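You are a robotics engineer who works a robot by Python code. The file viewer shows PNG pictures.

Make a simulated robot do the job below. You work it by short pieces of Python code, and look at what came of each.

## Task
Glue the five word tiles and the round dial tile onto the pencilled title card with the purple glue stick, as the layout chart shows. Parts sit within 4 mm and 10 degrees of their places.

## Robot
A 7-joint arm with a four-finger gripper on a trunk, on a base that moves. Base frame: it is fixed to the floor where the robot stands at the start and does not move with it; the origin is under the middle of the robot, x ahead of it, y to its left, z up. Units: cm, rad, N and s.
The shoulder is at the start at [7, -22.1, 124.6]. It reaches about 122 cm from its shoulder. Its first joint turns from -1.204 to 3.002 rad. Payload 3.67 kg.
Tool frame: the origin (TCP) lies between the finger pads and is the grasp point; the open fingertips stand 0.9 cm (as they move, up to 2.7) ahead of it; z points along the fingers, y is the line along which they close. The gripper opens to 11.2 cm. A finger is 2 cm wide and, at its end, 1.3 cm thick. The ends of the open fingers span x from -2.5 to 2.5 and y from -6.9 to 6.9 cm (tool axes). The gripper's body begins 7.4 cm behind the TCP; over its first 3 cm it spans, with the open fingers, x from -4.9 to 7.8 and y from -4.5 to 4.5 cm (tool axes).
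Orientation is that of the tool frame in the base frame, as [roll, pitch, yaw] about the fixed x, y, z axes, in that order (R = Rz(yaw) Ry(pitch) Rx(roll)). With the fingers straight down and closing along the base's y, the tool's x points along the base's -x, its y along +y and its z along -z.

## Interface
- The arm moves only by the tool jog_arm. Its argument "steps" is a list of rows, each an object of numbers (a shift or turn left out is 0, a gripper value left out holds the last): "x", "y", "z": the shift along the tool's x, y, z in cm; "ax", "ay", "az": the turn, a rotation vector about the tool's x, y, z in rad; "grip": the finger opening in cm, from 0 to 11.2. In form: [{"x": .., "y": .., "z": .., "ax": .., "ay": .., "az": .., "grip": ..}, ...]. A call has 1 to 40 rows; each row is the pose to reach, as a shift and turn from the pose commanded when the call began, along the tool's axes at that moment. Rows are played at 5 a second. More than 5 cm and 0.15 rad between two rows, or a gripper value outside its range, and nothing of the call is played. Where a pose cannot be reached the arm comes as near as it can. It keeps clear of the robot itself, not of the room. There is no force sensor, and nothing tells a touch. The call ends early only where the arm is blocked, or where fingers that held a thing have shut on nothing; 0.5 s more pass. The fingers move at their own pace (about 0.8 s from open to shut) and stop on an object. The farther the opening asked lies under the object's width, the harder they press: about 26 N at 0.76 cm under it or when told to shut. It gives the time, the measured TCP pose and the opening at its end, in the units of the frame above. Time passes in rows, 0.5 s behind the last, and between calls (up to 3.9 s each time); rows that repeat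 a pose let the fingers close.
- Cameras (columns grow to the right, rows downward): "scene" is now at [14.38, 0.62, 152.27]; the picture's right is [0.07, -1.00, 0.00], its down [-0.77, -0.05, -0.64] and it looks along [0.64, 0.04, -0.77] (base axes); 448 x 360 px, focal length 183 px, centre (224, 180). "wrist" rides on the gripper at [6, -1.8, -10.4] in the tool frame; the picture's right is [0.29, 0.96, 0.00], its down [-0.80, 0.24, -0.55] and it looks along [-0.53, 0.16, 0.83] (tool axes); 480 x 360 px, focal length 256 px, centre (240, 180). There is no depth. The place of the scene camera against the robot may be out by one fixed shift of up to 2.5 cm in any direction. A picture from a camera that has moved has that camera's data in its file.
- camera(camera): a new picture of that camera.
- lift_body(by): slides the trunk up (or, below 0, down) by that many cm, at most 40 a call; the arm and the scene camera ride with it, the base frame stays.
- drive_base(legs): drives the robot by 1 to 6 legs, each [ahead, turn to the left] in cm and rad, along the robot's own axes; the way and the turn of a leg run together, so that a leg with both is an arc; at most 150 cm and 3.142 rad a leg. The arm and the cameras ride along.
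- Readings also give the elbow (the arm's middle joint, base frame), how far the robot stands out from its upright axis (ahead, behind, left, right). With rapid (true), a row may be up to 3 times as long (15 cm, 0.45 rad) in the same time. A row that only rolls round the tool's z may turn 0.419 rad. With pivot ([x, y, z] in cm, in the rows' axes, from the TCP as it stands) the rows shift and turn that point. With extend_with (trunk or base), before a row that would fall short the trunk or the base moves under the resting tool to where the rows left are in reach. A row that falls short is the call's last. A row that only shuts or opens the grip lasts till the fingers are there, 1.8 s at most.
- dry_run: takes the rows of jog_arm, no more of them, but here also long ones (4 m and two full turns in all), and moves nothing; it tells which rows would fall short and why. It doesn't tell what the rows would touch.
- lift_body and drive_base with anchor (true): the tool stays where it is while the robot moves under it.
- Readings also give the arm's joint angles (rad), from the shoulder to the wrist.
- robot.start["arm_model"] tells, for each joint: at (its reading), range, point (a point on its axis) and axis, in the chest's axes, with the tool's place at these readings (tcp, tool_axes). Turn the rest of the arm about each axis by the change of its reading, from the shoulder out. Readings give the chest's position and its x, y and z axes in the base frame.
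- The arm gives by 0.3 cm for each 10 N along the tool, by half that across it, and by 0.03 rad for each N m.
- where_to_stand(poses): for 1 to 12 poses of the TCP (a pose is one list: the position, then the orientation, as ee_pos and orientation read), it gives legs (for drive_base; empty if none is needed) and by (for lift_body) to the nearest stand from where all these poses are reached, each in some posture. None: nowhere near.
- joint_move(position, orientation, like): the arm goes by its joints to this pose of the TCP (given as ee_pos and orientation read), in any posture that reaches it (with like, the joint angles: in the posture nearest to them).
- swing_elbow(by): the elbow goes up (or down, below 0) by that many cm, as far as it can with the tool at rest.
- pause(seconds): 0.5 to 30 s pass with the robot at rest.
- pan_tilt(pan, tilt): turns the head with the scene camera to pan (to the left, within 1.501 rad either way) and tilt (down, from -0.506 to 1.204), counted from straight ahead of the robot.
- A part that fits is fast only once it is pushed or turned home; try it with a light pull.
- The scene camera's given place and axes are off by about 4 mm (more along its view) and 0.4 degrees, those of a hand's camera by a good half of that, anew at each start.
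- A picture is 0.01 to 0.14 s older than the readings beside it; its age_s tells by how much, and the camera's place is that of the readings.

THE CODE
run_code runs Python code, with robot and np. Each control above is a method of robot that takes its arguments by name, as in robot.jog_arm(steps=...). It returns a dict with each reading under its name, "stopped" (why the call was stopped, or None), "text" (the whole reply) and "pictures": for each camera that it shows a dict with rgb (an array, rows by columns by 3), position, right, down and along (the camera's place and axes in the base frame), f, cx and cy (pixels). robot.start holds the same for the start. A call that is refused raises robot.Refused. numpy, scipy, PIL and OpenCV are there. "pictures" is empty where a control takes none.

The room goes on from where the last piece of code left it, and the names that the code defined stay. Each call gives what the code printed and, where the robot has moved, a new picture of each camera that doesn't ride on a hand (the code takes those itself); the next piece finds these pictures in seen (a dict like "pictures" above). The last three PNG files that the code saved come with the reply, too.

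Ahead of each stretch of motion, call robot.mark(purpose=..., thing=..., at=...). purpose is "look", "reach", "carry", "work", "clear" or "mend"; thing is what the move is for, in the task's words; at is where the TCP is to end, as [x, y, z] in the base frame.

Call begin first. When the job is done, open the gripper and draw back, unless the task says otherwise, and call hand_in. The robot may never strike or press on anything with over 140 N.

Request:
begin()

```text
The code runs in /workdir/runs/start0.
time: 0.0
ee_pos: [43.27, 46.58, 106.47]
orientation: [3.141, -0.001, 3.141]
grip_width: 11.2
joint angles: [2.061, -0.41, 1.304, 1.511, -1.054, -1.173, 1.754]
elbow: [47.95, 1.99, 145.54]
trunk travel left (down, up): [-69.4, 14.6]
robot x, y, heading: [-0.08, -0.06, 0.003]
stands out: [57.2, 28.0, 54.4, 31.0]
chest position: [0.07, 0.03, 124.59]
chest axes: [[1.0, 0.0, -0.0002], [0.0, 1.0, -0.0001], [0.0002, 0.0001, 1.0]]
head pan, tilt: [0.065, 0.874]
at 0 s; pictures: scene
```

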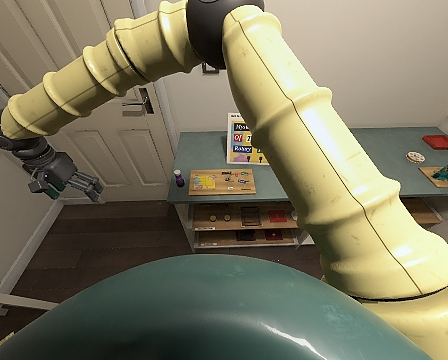

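```python
import json
from PIL import Image
s=robot.start
for k,v in s.items():
    if k!='pictures': print(k, v)
p=s['pictures']['scene']
print({k:v for k,v in p.items() if k!='rgb'})
im=Image.fromarray(p['rgb']); im.crop((160,100,320,260)).resize((1120,1120),Image.LANCZOS).save('a.png')
w=robot.camera(camera='wrist')
pw=w['pictures']['wrist']
print({k:v for k,v in pw.items() if k!='rgb'})
Image.fromarray(pw['rgb']).resize((960,720),Image.LANCZOS).save('b.png')
print([m for m in dir(robot) if not m.startswith('_')])
```

```text
stopped None
text time: 0.0
ee_pos: [43.27, 46.58, 106.47]
orientation: [3.141, -0.001, 3.141]
grip_width: 11.2
joint angles: [2.061, -0.41, 1.304, 1.511, -1.054, -1.173, 1.754]
elbow: [47.95, 1.99, 145.54]
trunk travel left (down, up): [-69.4, 14.6]
robot x, y, heading: [-0.08, -0.06, 0.003]
stands out: [57.2, 28.0, 54.4, 31.0]
chest position: [0.07, 0.03, 124.59]
chest axes: [[1.0, 0.0, -0.0002], [0.0, 1.0, -0.0001], [0.0002, 0.0001, 1.0]]
head pan, tilt: [0.065, 0.874]
time 0.0
ee_pos [43.27, 46.58, 106.47]
orientation [3.141, -0.001, 3.141]
grip_width 11.2
joint angles [2.061, -0.41, 1.304, 1.511, -1.054, -1.173, 1.754]
elbow [47.95, 1.99, 145.54]
trunk travel left (down, up) [-69.4, 14.6]
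robot x, y, heading [-0.08, -0.06, 0.003]
stands out [57.2, 28.0, 54.4, 31.0]
chest position [0.07, 0.03, 124.59]
chest axes [[1.0, 0.0, -0.0002], [0.0, 1.0, -0.0001], [0.0002, 0.0001, 1.0]]
head pan, tilt [0.065, 0.874]
arm_model {'at': [2.06123, -0.40998, 1.30394, 1.51215, -1.05418, -1.17216, 1.75353], 'range': [[-1.15192, 2.96706], [-0.40143, 2.56563], [-2.56563, 2.56563], [0.03491, 2.51327], [-2.86234, 2.86234], [-2.00713, 2.00713], [-3.00197, 3.00197]], 'point': [[6.98, -13.63, 0.01], [6.98, -22.16, 0.01], [19.6, -15.94, 6.75], [48.26, 1.8, 20.97], [48.69, 16.99, 16.68], [43.23, 46.58, 4.03], [43.23, 46.58, -1.47]], 'axis': [[0.0, -1.0, -0.0001], [0.4712, 0.0001, -0.882], [0.8089, 0.3986, 0.4322], [-0.5472, 0.2418, 0.8013], [-0.1672, 0.9065, -0.3877], [0.9834, 0.1815, 0.0003], [0.0002, 0.0006, -1.0]], 'slides': [False, False, False, False, False, False, False], 'tcp': [43.24, 46.59, -18.12], 'tool_axes': [[-1.0, 0.0003, -0.0002], [0.0003, 1.0, 0.0006], [0.0002, 0.0006, -1.0]]}
{'position': array([ 14.38,   0.62, 152.27]), 'right': array([ 6.500e-02, -9.979e-01,  1.000e-04]), 'down': array([-0.7653, -0.0499, -0.6418]), 'along': array([ 0.6404,  0.0417, -0.7669]), 'f': 183.3, 'cx': 224.0, 'cy': 180.0, 'age_s': 0.11}
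{'position': array([ 37.32,  44.71, 116.83]), 'right': array([-2.872e-01,  9.579e-01,  1.000e-04]), 'down': array([0.798 , 0.2391, 0.5532]), 'along': array([ 0.5299,  0.159 , -0.8331]), 'f': 256.2, 'cx': 240.0, 'cy': 180.0, 'age_s': 0.13}
['Refused', 'start']
at 0 s; pictures: a.png, b.png
```

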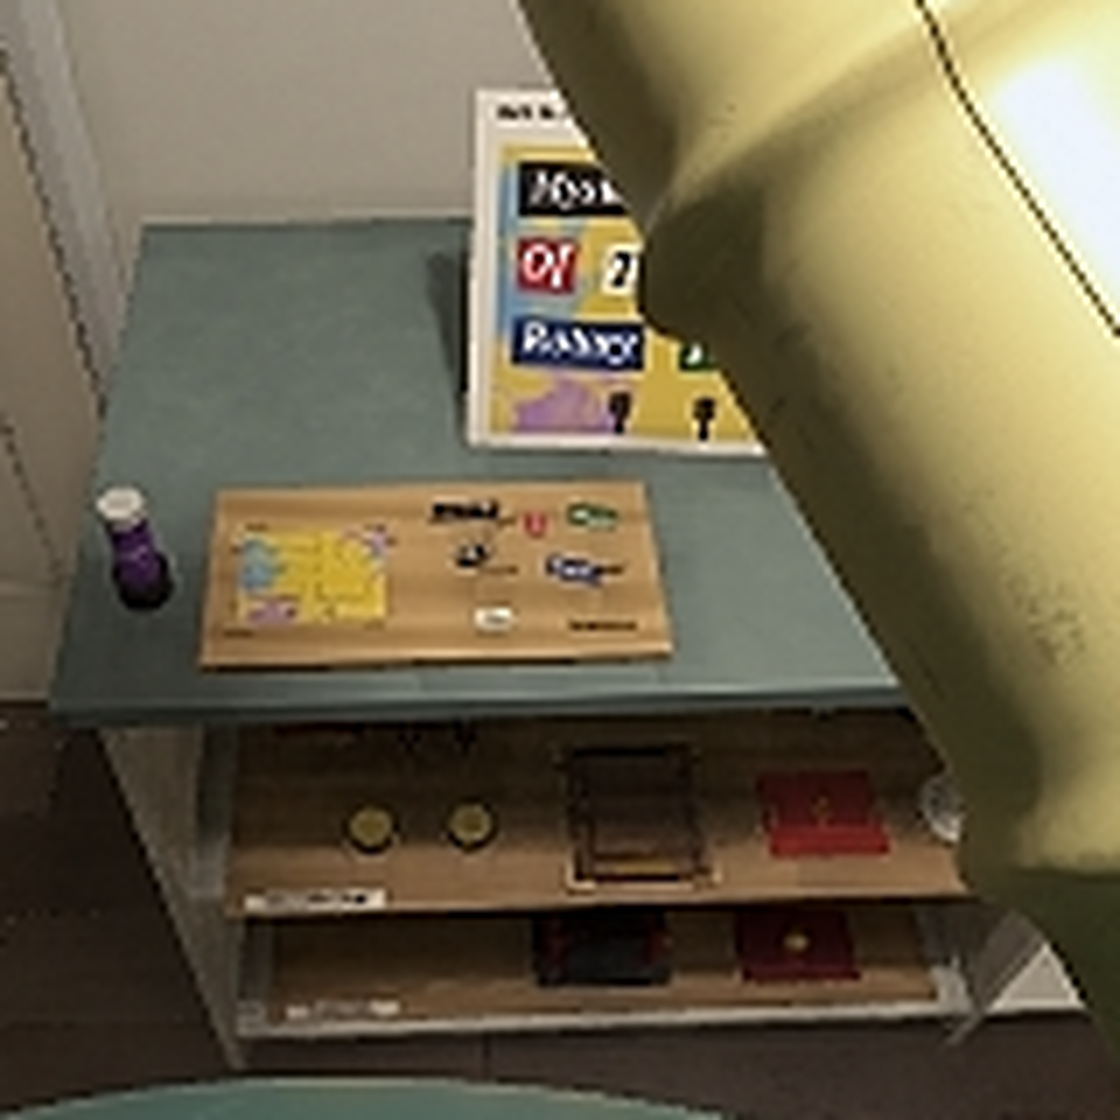

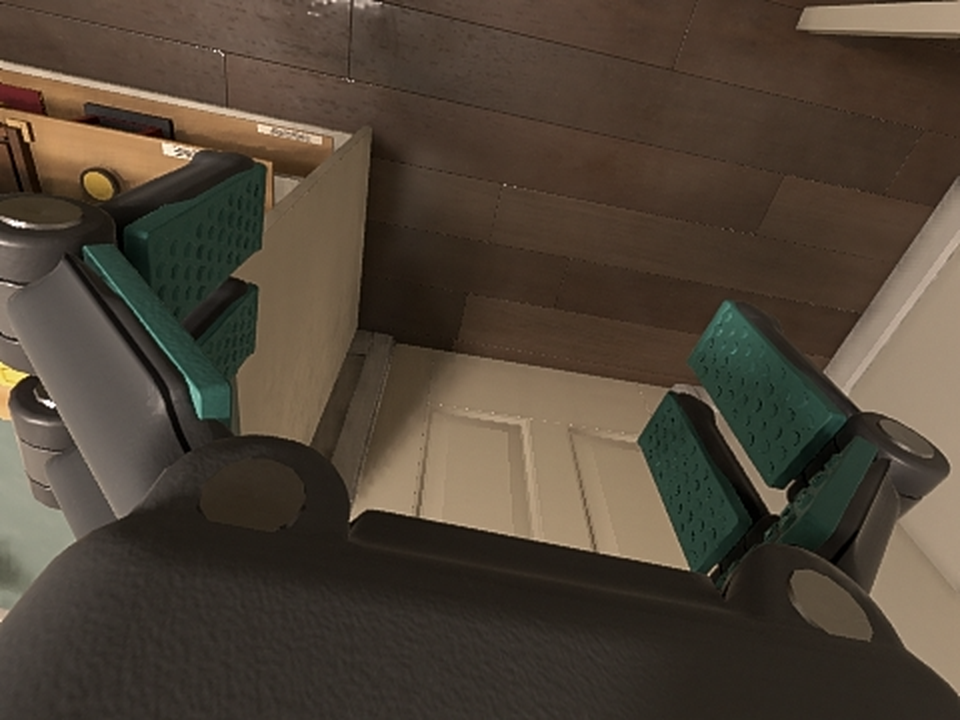

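```python
from scipy.spatial.transform import Rotation as Rot
import cv2
def ray(p,u,v):
    d=np.array(p['along'])+np.array(p['right'])*(u-p['cx'])/p['f']+np.array(p['down'])*(v-p['cy'])/p['f']
    return np.array(p['position'],float), d/np.linalg.norm(d)
def hit(p,u,v,z):
    o,d=ray(p,u,v); return o+d*(z-o[2])/d[2]
def proj(p,X):
    X=np.asarray(X,float)-p['position']
    z=X@p['along']
    return np.stack([p['cx']+p['f']*(X@p['right'])/z, p['cy']+p['f']*(X@p['down'])/z],-1)
def tri(obs):
    A=np.zeros((3,3));b=np.zeros(3)
    for p,u,v in obs:
        o,d=ray(p,u,v);M=np.eye(3)-np.outer(d,d);A+=M;b+=M@o
    X=np.linalg.solve(A,b)
    return X,[np.round(proj(p,X)-[u,v],1) for p,u,v in obs]
np.set_printoptions(precision=3,suppress=True,linewidth=150)
S0=p;W0=pw
print(hit(S0,194.3,252.6,0),hit(W0,185,63,0))
# labels on shelves
print(tri([(S0,160+345/7,100+1008/7),(W0,145,66.5)]))
for z in (60,65,70,75,80,85):
    print(z,hit(S0,160+50/7,100+705/7,z),hit(S0,160+145/7,100+228/7,z),hit(S0,160+200/7,100+665/7,z),hit(S0,160+672/7,100+655/7,z),hit(S0,160+145/7,100+590/7,z))
print(hit(S0,160,200,0), hit(W0,180,166,0))
Image.fromarray(S0['rgb']).resize((1344,1080),Image.LANCZOS).save('a.png')
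```

```text
[63.106 28.002  0.   ] [61.76  27.942  0.   ]
(array([65.234, 15.43 , 13.253]), [array([-0.3,  1. ]), array([-0.8,  1.8])])
60 [73.048 38.607 60.   ] [140.774  45.194  60.   ] [78.023 26.574 60.   ] [ 81.802 -14.812  60.   ] [86.026 33.211 60.   ]
65 [69.869 36.548 65.   ] [133.924  42.778  65.   ] [74.575 25.167 65.   ] [ 78.148 -13.976  65.   ] [82.144 31.445 65.   ]
70 [66.69 34.49 70.  ] [127.075  40.363  70.   ] [71.126 23.761 70.   ] [ 74.495 -13.139  70.   ] [78.261 29.678 70.   ]
75 [63.511 32.431 75.   ] [120.226  37.948  75.   ] [67.677 22.355 75.   ] [ 70.841 -12.303  75.   ] [74.379 27.912 75.   ]
80 [60.331 30.373 80.   ] [113.377  35.532  80.   ] [64.228 20.948 80.   ] [ 67.188 -11.467  80.   ] [70.497 26.146 80.   ]
85 [57.152 28.314 85.   ] [106.528  33.117  85.   ] [60.78  19.542 85.   ] [ 63.534 -10.631  85.   ] [66.614 24.38  85.   ]
[111.568  70.605   0.   ] [112.228  34.101   0.   ]
at 0 s; pictures: a.png
```

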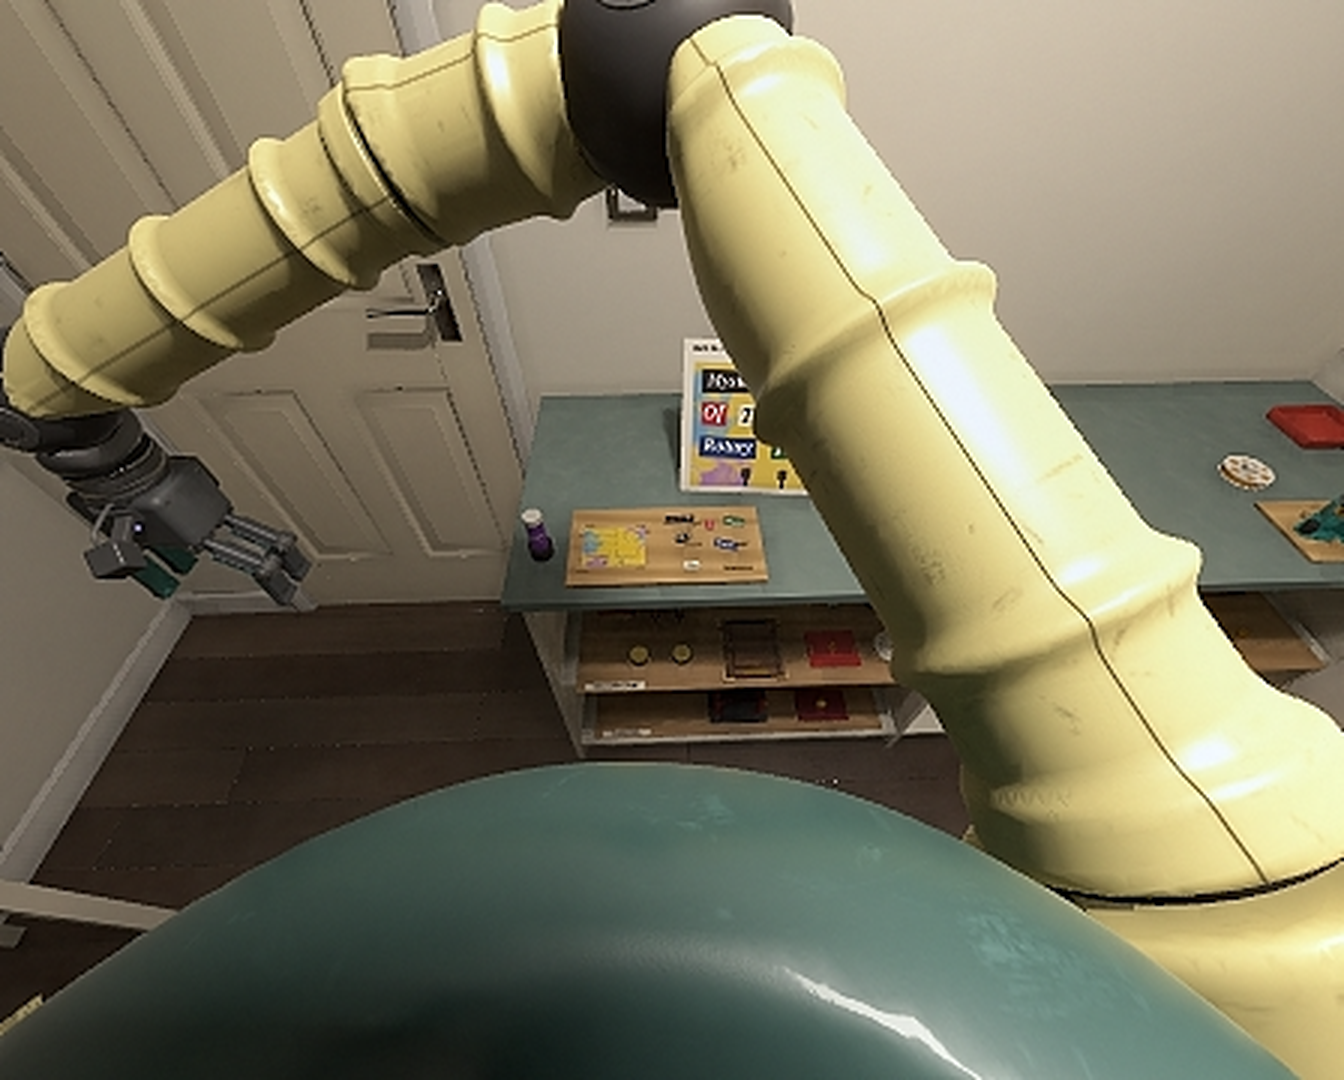

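```python
for z in (86,88,90,92): print(z,hit(S0,177.4,172.1,z))
def Rm(o): return Rot.from_euler('xyz',o).as_matrix()
def Rdown(yaw=0.0):
    # fingers down; yaw = turn about base z from the start orientation
    return Rot.from_euler('z',yaw).as_matrix()@np.diag([-1.,1,-1])
cmd={'p':np.array(s['ee_pos'],float),'R':Rm(s['orientation']),'g':11.2}
last=s
def rows_for(poses):
    rows=[]
    for P,R,g in poses:
        d=cmd['R'].T@(np.asarray(P)-cmd['p']); rv=Rot.from_matrix(cmd['R'].T@R).as_rotvec()
        r=dict(x=float(d[0]),y=float(d[1]),z=float(d[2]),ax=float(rv[0]),ay=float(rv[1]),az=float(rv[2]))
        if g is not None: r['grip']=float(g)
        rows.append(r)
    return rows
def seg(P0,R0,P1,R1,g0=None,g1=None,step=3.5,astep=0.13,n=None,ease=True):
    P0=np.asarray(P0,float);P1=np.asarray(P1,float)
    rv=Rot.from_matrix(R0.T@R1).as_rotvec()
    k=1.3 if ease else 1.0
    if n is None: n=max(1,int(np.ceil(k*max(np.linalg.norm(P1-P0)/step,np.linalg.norm(rv)/astep))))
    out=[]
    for i in range(1,n+1):
        t=i/n
        if ease: t=t-0.3*np.sin(2*np.pi*t)/(2*np.pi)
        g=None if g1 is None else (g1 if g0 is None else g0+(g1-g0)*t)
        out.append((P0+(P1-P0)*t,R0@Rot.from_rotvec(rv*t).as_matrix(),g))
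    return out
def show(r):
    print('t',r['time'],'pos',r['ee_pos'],'ori',r['orientation'],'grip',r['grip_width'],'stopped',r['stopped'])
    print(' joints',r['joint angles'],'elbow',r['elbow'],'chest',r['chest position'])
def play(poses,**kw):
    global last
    assert len(poses)<=40,len(poses)
    r=robot.jog_arm(steps=rows_for(poses),**kw)
    cmd['p']=np.array(poses[-1][0],float);cmd['R']=poses[-1][1].copy()
    for _,_,g in poses:
        if g is not None: cmd['g']=g
    last=r; show(r)
    print(' meas-cmd',np.array(r['ee_pos'])-cmd['p'],Rot.from_matrix(Rm(r['orientation'])@cmd['R'].T).as_rotvec())
    if r['stopped']: print(r['text'])
    return r
def dry(poses):
    r=robot.dry_run(steps=rows_for(poses)); print(r['text']); return r
Rt=Rm(s['orientation'])
CAMP=Rt.T@(W0['position']-np.array(s['ee_pos'])); CAMR=Rt.T@np.stack([W0['right'],W0['down'],W0['along']],1)
print(CAMP,CAMR)
def vcam(P,R):
    A=R@CAMR
    return dict(position=np.asarray(P)+R@CAMP,right=A[:,0],down=A[:,1],along=A[:,2],f=256.2,cx=240.,cy=180.)
pts=np.array([[70.5,26.1,80],[70.5,26.1,89],[64.2,21,80],[67.2,-11.5,80],hit(S0,160+218/7,100+490/7,80),hit(S0,160+645/7,100+482/7,80),hit(S0,160+312/7,100+578/7,80)])
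print(pts)
for P in ([63,17,99],[66,17,99],[68,15,101]):
    print(P,proj(vcam(P,Rdown()),pts).round(0).tolist())
dry(seg(cmd['p'],cmd['R'],[66,17,99],Rdown()))
```

```text
86 [73.263 27.293 86.   ]
88 [71.486 26.488 88.   ]
90 [69.709 25.683 90.   ]
92 [67.932 24.878 92.   ]
[  5.959  -1.867 -10.355] [[ 0.288 -0.797 -0.531]
 [ 0.958  0.24   0.159]
 [ 0.001 -0.554  0.833]]
[[ 70.5    26.1    80.   ]
 [ 70.5    26.1    89.   ]
 [ 64.2    21.     80.   ]
 [ 67.2   -11.5    80.   ]
 [ 80.587  22.669  80.   ]
 [ 83.575 -10.151  80.   ]
 [ 72.386  14.29   80.   ]]
[63, 17, 99] [[291.0, 158.0], [306.0, 201.0], [271.0, 100.0], [-44.0, 34.0], [243.0, 209.0], [4.0, 171.0], [199.0, 147.0]]
[66, 17, 99] [[301.0, 137.0], [319.0, 177.0], [281.0, 73.0], [-54.0, -1.0], [249.0, 194.0], [-1.0, 152.0], [204.0, 125.0]]
[68, 15, 101] [[319.0, 121.0], [342.0, 154.0], [302.0, 56.0], [-17.0, -17.0], [266.0, 178.0], [24.0, 136.0], [225.0, 109.0]]
every row is in reach
at 0 s; pictures: scene
```

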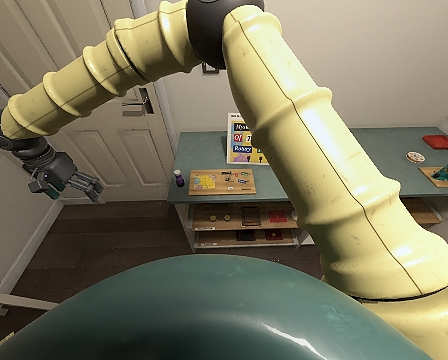

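```python
robot.mark(purpose='reach',thing='purple glue stick',at=[66,18,100])
r=play(seg(cmd['p'],cmd['R'],[66,18,100],Rdown()))
PICS={}
def snap(name,cam='wrist',scale=2.5):
    w=robot.camera(camera=cam); p=w['pictures'][cam]
    p['ee']=np.array(last['ee_pos']);p['eo']=np.array(last['orientation']);p['cmdp']=cmd['p'].copy();p['cmdR']=cmd['R'].copy()
    PICS[name]=p
    h,wd=p['rgb'].shape[:2]
    Image.fromarray(p['rgb']).resize((int(wd*scale),int(h*scale)),Image.LANCZOS).save(name+'.png')
    return p
W1=snap('W1')
S1=snap('S1','scene',3)
```

```text
t 3.3 pos [65.82, 18.01, 100.18] ori [3.139, -0.003, 3.141] grip 11.2 stopped None
 joints [1.969, 0.101, 1.068, 1.707, -1.194, -1.094, 1.41] elbow [55.73, -24.38, 143.46] chest [0.05, 0.01, 124.37]
 meas-cmd [-0.18  0.01  0.18] [ 0.003  0.003 -0.001]
at 3 s; pictures: scene, W1.png, S1.png
```

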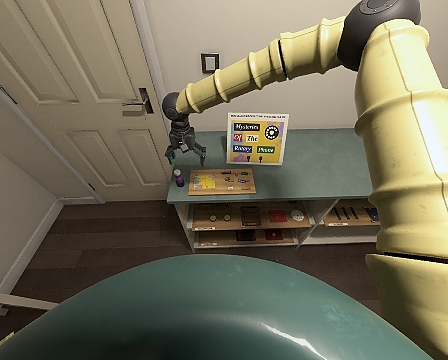

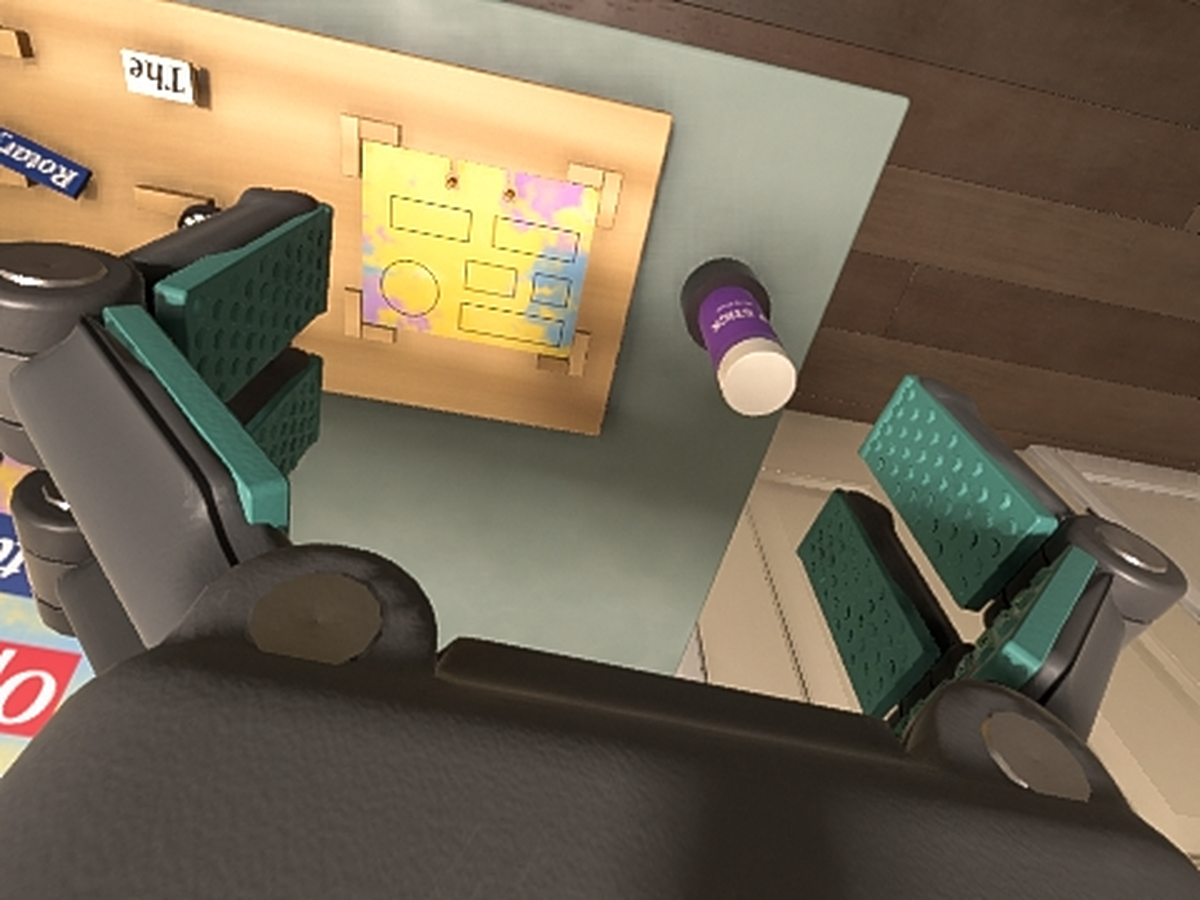

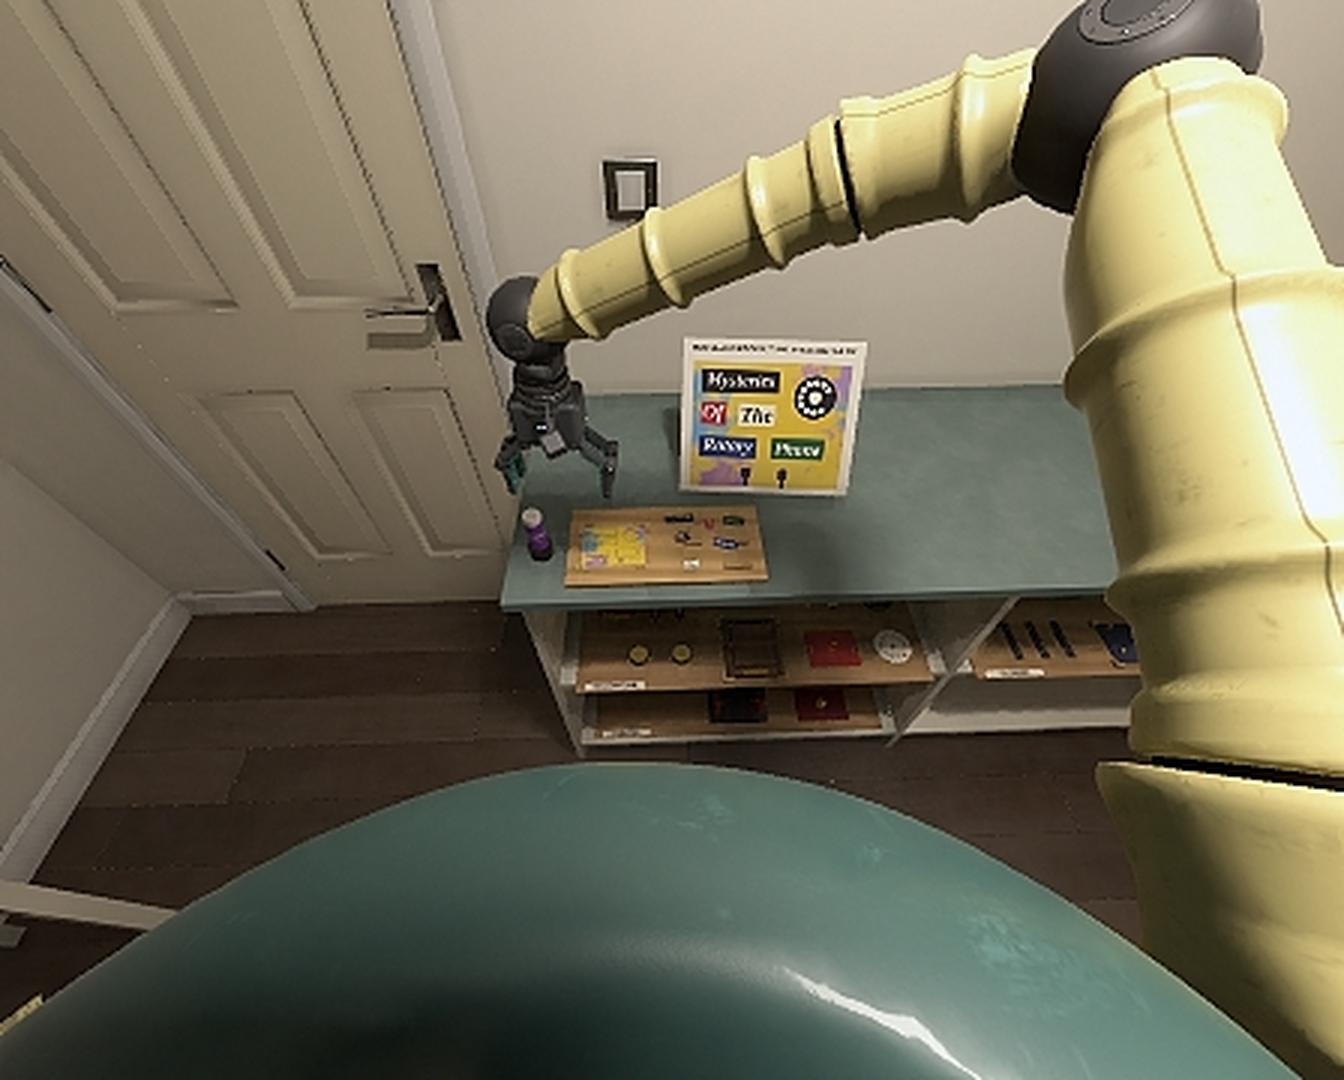

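```python
def crop(p,box,sc,name,rot=False):
    im=Image.fromarray(p['rgb'].astype(np.uint8)).crop(box); im=im.resize((int(im.width*sc),int(im.height*sc)),Image.BICUBIC)
    if rot: im=im.rotate(180)
    im.save(name)
def avg(cam,n=8):
    ps=[robot.camera(camera=cam)['pictures'][cam] for _ in range(n)]
    p=dict(ps[0]); A=np.stack([q['rgb'].astype(float) for q in ps]); p['rgbf']=A.mean(0); p['rgb']=np.clip(A.mean(0)+.5,0,255).astype(np.uint8); p['sd']=A.std(0).mean()
    return p
S1a=avg('scene');W1a=avg('wrist');print(S1a['sd'],W1a['sd'])
crop(S1a,(220,105,296,171),14,'a.png')
crop(W1a,(125,30,330,185),6,'b.png')
crop(S1a,(168,160,264,202),13,'c.png')
print(tri([(S1,160+200/7,100+663/7),(W1,671/2.5,114/2.5)]))
print(tri([(S1,160+218/7,100+490/7),(W1,600/2.5,435/2.5)]))
print(tri([(S1,160+50/7,100+703/7),(W1,908/2.5,98/2.5)]))
print(tri([(S1,177.4,172.1),(W1,757/2.5,381/2.5)]))
print(W1['position'],S1['position'],robot.camera(camera='wrist').get('time'))
```

```text
0.6870028726775719 4.2550331831537065
(array([61.81 , 19.66 , 83.707]), [array([ 0.5, -0. ]), array([2.4, 0.2])])
(array([74.178, 20.45 , 86.934]), [array([ 0.1, -0. ]), array([ 0.5, -0.1])])
(array([58.799, 28.798, 82.327]), [array([1.2, 0.4]), array([5.4, 2.1])])
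(array([67.895, 24.377, 91.743]), [array([1.1, 0.4]), array([5.5, 2.7])])
[ 59.95  16.04 110.47] [ 14.39   0.58 152.17] None
at 3 s; pictures: a.png, b.png, c.png
```

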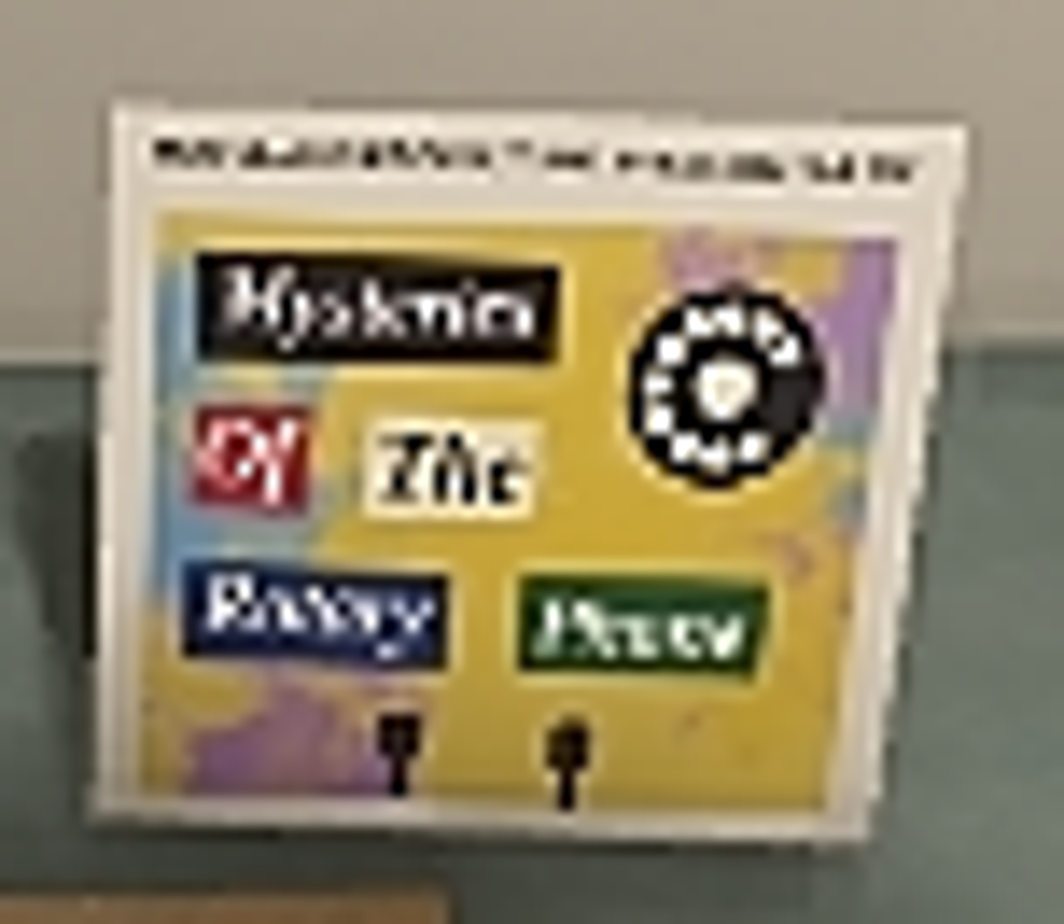

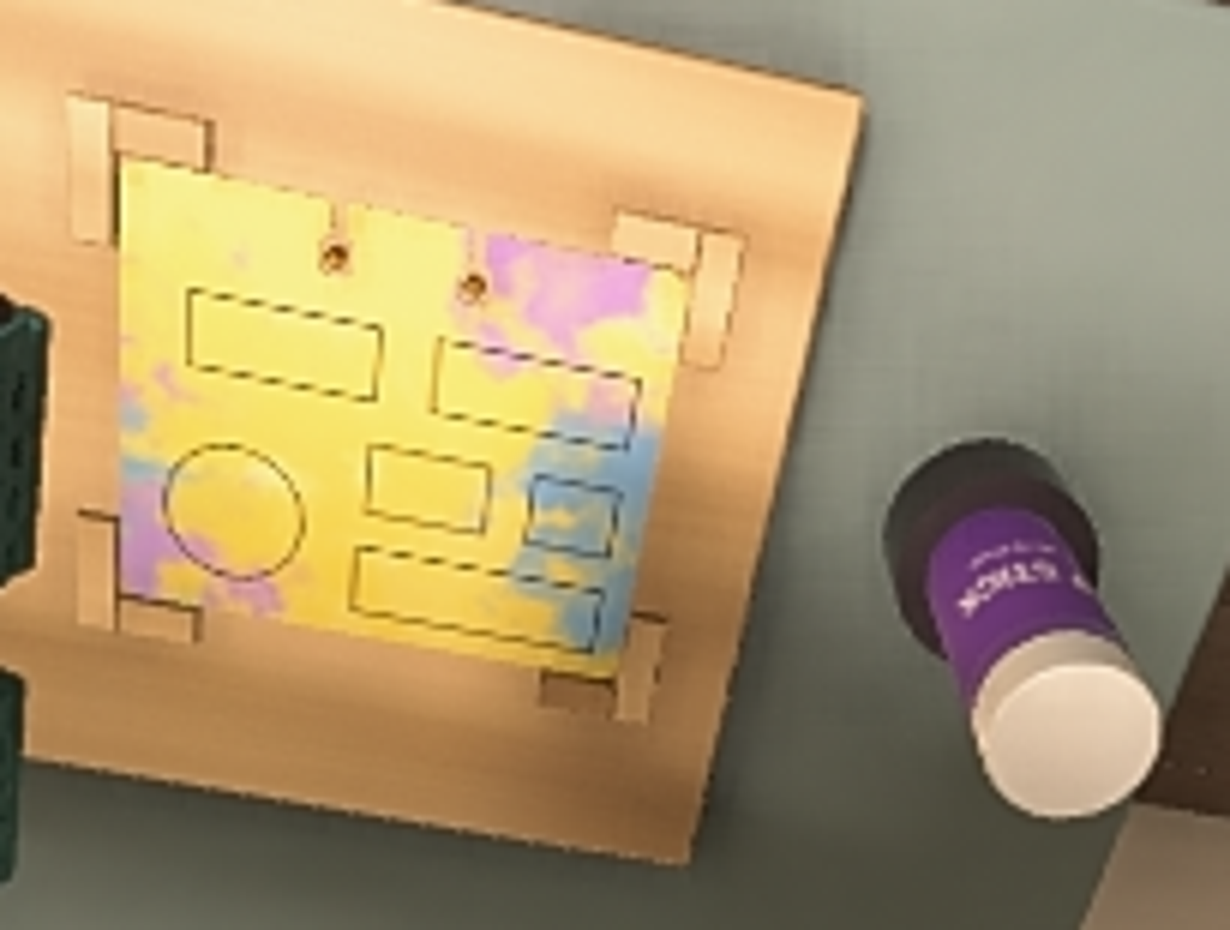

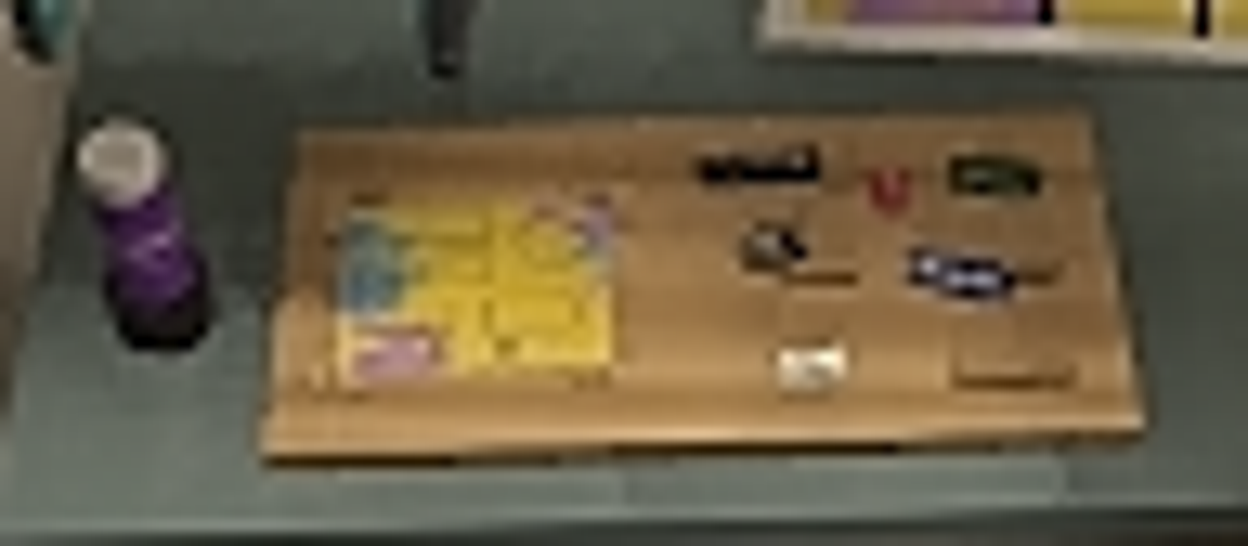

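```python
def ortho(p,z,x0,x1,y0,y1,ppc=40,name=None,grid=1.0):
    # picture up = +x, picture left = +y
    H=int((x1-x0)*ppc);Wd=int((y1-y0)*ppc)
    xs=x1-(np.arange(H)+.5)/ppc; ys=y1-(np.arange(Wd)+.5)/ppc
    X=np.stack([*np.meshgrid(xs,ys,indexing='ij'),np.full((H,Wd),z)],-1)
    uv=proj(p,X).astype(np.float32)-0.5
    im=cv2.remap(np.ascontiguousarray(p['rgb']),uv[...,0],uv[...,1],cv2.INTER_CUBIC)
    out=im.copy()
    if grid:
        for x in np.arange(np.ceil(x0),x1,grid):
            v=int((x1-x)*ppc); cv2.line(out,(0,v),(8,v),(0,255,255),1); cv2.putText(out,'%g'%x,(10,v+4),0,0.4,(0,255,255),1)
            for y in np.arange(np.ceil(y0),y1,grid):
                cv2.circle(out,(int((y1-y)*ppc),v),1,(0,160,255),-1)
        for y in np.arange(np.ceil(y0),y1,grid):
            u=int((y1-y)*ppc); cv2.line(out,(u,0),(u,8),(0,255,255),1); cv2.putText(out,'%g'%y,(u-8,20),0,0.4,(0,255,255),1)
    if name: Image.fromarray(out).save(name)
    return out
W1a=avg('wrist');print(W1a['sd'])
ortho(W1a,84.5,58,80,-10,30,32,'a.png',2)
crop(W1a,(0,0,140,110),9,'b.png')
print(tri([(S1,727/3,402/3),(W1,8/2.5,0/2.5)]))
print(tri([(S1,701/3,425/3),(W1,80/2.5,653/2.5)]))
for uv in [(226.5,163.5),(282,165)]: print(hit(S1,*uv,83.3))
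for z in (102,104,106,108): print(hit(S1,228,112.5,z),hit(S1,289,114,z))
```

```text
2.429905560784611
(array([ 64.951,   3.98 , 107.872]), [array([-18.6,  17.2]), array([-927.4,  149.1])])
(array([90.114,  0.414, 91.74 ]), [array([0.2, 1.3]), array([-1.2,  6.2])])
[83.362  3.763 83.3  ]
[ 84.145 -25.426  83.3  ]
[101.73    4.217 102.   ] [102.305 -26.948 102.   ]
[ 98.248   4.072 104.   ] [ 98.8   -25.851 104.   ]
[ 94.766   3.927 106.   ] [ 95.295 -24.753 106.   ]
[ 91.284   3.782 108.   ] [ 91.791 -23.656 108.   ]
at 3 s; pictures: a.png, b.png
```

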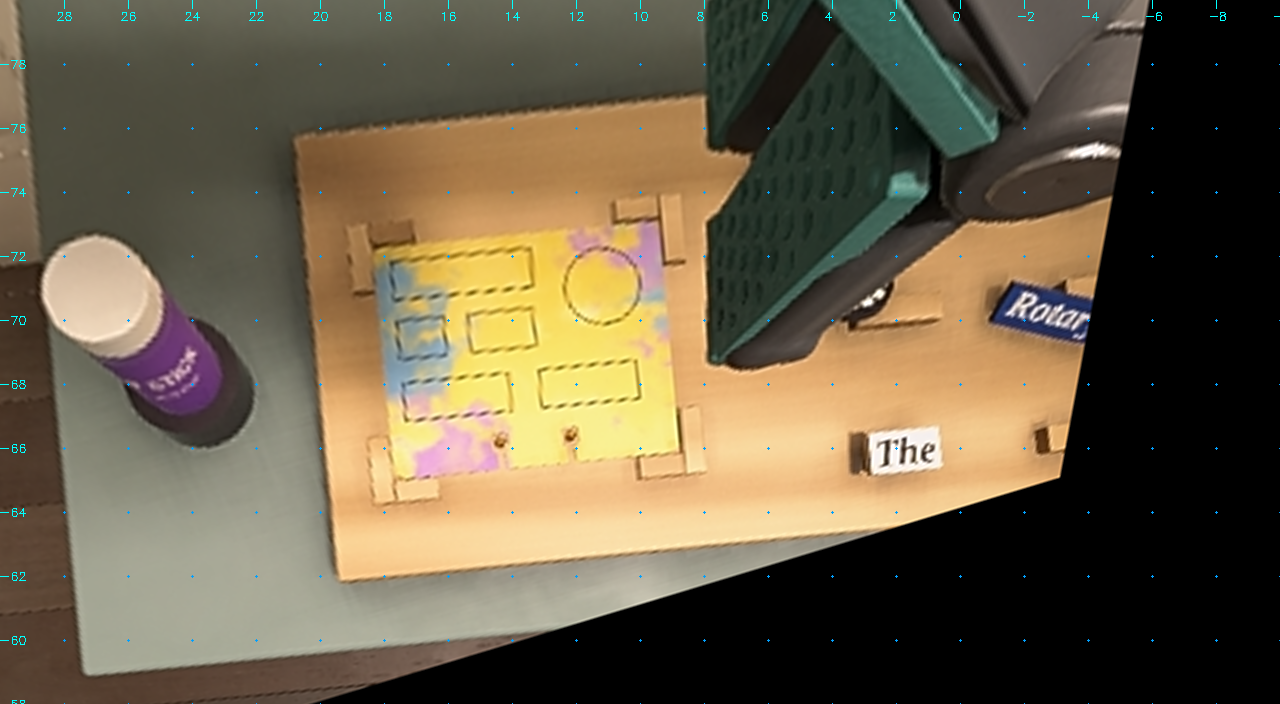

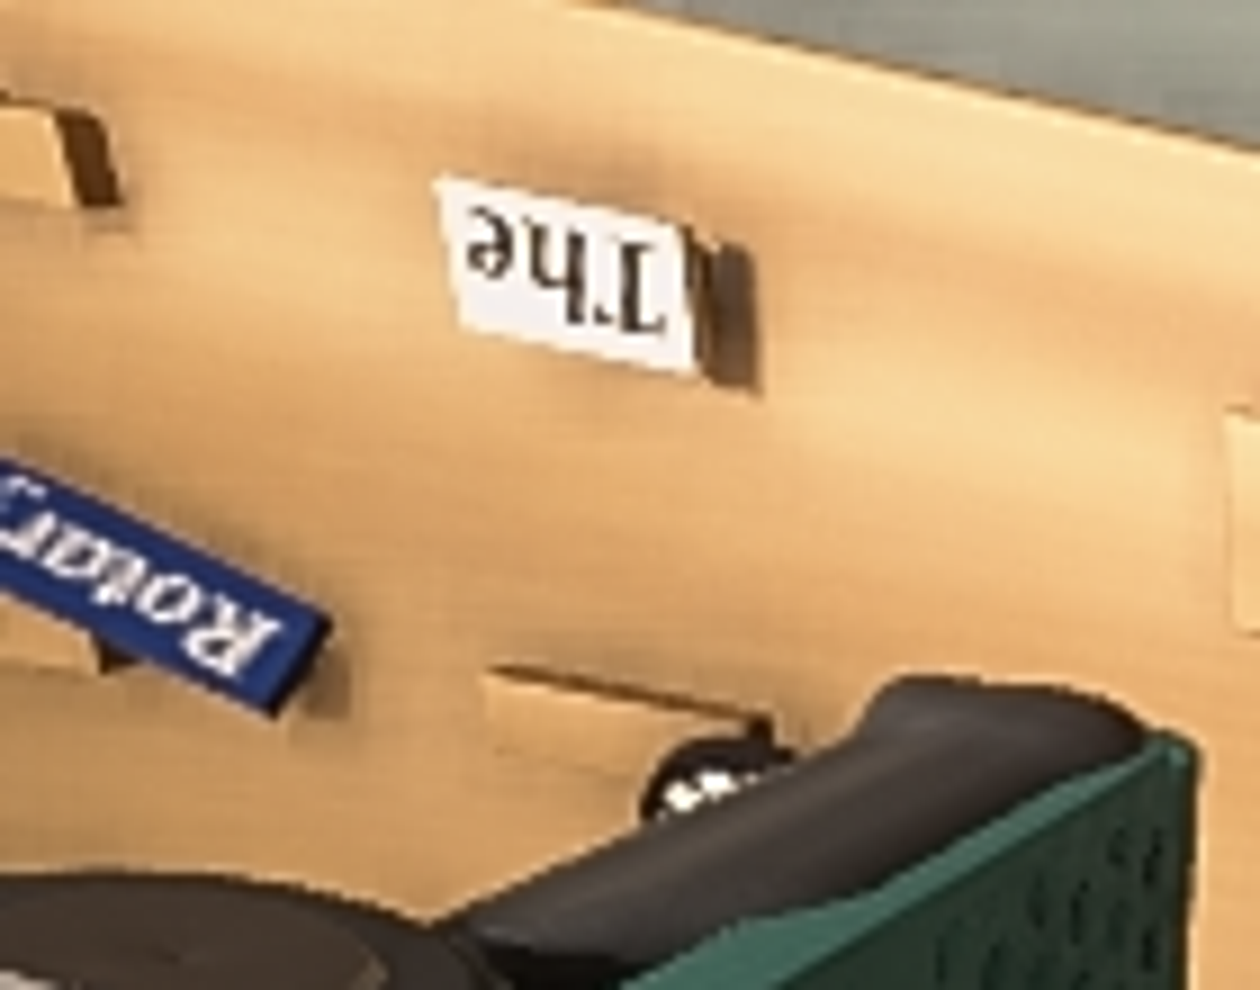

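```python
Rl=Rot.from_euler('y',-0.70).as_matrix()@Rdown()
Pl=np.array([73.,-12,110])
print(proj(vcam(Pl,Rl),np.array([[91,2.5,106.5],[91.5,-22.5,106.5],[88.5,-18,99],[84,-10,84]])))
ps=seg(cmd['p'],cmd['R'],Pl,Rl)
d=dry(ps)
if 'every row' in d['text']:
    robot.mark(purpose='look',thing='layout chart',at=Pl.tolist())
    play(ps)
    def snap(name,cam='wrist',scale=2.5,n=8):
        p=avg(cam,n)
        p['ee']=np.array(last['ee_pos']);p['eo']=np.array(last['orientation']);p['cmdp']=cmd['p'].copy();p['cmdR']=cmd['R'].copy();p['g']=last['grip_width']
        PICS[name]=p
        h,wd=p['rgb'].shape[:2]
        if scale: Image.fromarray(p['rgb']).resize((int(wd*scale),int(h*scale)),Image.LANCZOS).save(name+'.png')
        return p
    W2=snap('W2',scale=0);S2=snap('S2','scene',0)
    crop(W2,(0,0,480,360),3,'a.png',rot=True)
```

```text
[[324.402 213.364]
 [121.236 165.321]
 [177.906 106.058]
 [277.176  -2.183]]
every row is in reach
t 6.4 pos [72.99, -12.05, 109.88] ori [-3.141, 0.696, -3.141] grip 11.2 stopped None
 joints [2.311, 0.586, 0.742, 2.18, -2.075, -0.913, 1.752] elbow [41.92, -48.9, 152.73] chest [-0.05, -0.09, 124.48]
 meas-cmd [-0.01 -0.05 -0.12] [-0.     0.004  0.   ]
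at 6 s; pictures: scene, a.png
```

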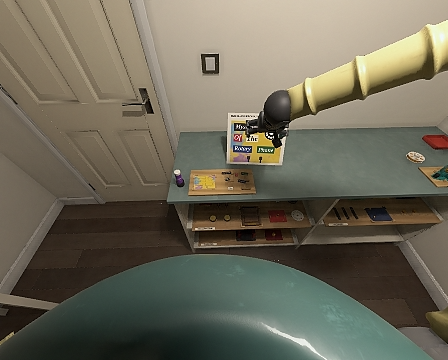

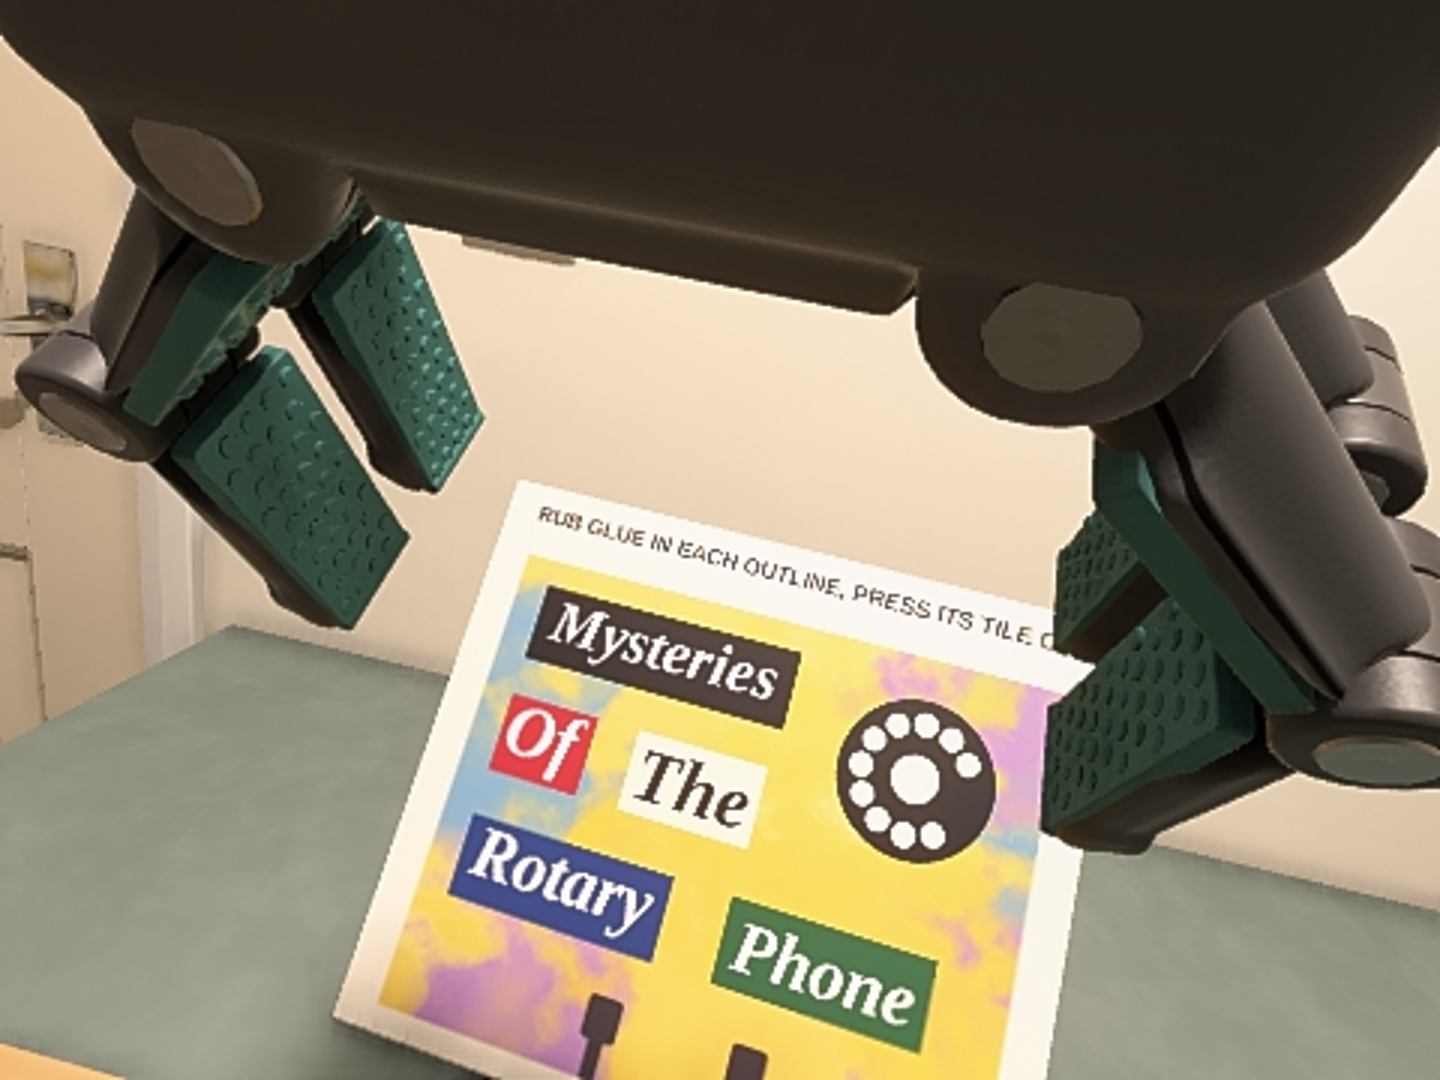

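```python
tp=np.array([hit(S2,168+u/13,160+v/13,84.8) for u,v in [(700,170),(820,160),(890,190),(1040,175),(1010,285),(745,250),(785,370),(1075,375)]]);print(tp)
for P in ([68,-1,96],[70,-1,95],[69,0,94]):
    print(P,proj(vcam(P,Rdown()),tp).round(0).tolist())
P=np.array([69.5,-1,95.])
robot.mark(purpose='look',thing='word tiles and dial tile',at=P.tolist())
play(seg(cmd['p'],cmd['R'],P,Rdown()))
W3=snap('W3',scale=0);S3=snap('S3','scene',0)
crop(W3,(0,0,480,360),3,'a.png',rot=True)
ortho(W3,84.5,62,80,-12,12,55,'b.png',2)
```

```text
[[75.092  5.609 84.8  ]
 [75.903  1.067 84.8  ]
 [74.542 -1.637 84.8  ]
 [75.675 -7.314 84.8  ]
 [70.179 -6.118 84.8  ]
 [71.222  3.656 84.8  ]
 [65.747  1.9   84.8  ]
 [66.192 -8.374 84.8  ]]
[68, -1, 96] [[283.0, 185.0], [238.0, 181.0], [215.0, 163.0], [155.0, 158.0], [176.0, 107.0], [279.0, 147.0], [284.0, 83.0], [154.0, 48.0]]
[70, -1, 95] [[292.0, 174.0], [244.0, 170.0], [220.0, 150.0], [154.0, 144.0], [177.0, 86.0], [289.0, 132.0], [296.0, 59.0], [153.0, 18.0]]
[69, 0, 94] [[280.0, 186.0], [230.0, 181.0], [205.0, 162.0], [138.0, 156.0], [159.0, 99.0], [275.0, 144.0], [280.0, 71.0], [132.0, 30.0]]
t 8.6 pos [69.43, -1.1, 95.11] ori [-3.138, 0.004, -3.14] grip 11.2 stopped None
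 joints [1.997, 0.367, 0.874, 1.843, -1.272, -0.983, 1.239] elbow [53.18, -37.84, 143.0] chest [-0.05, 0.01, 124.53]
 meas-cmd [-0.07 -0.1   0.11] [-0.004 -0.004  0.002]
at 9 s; pictures: scene, a.png, b.png
```

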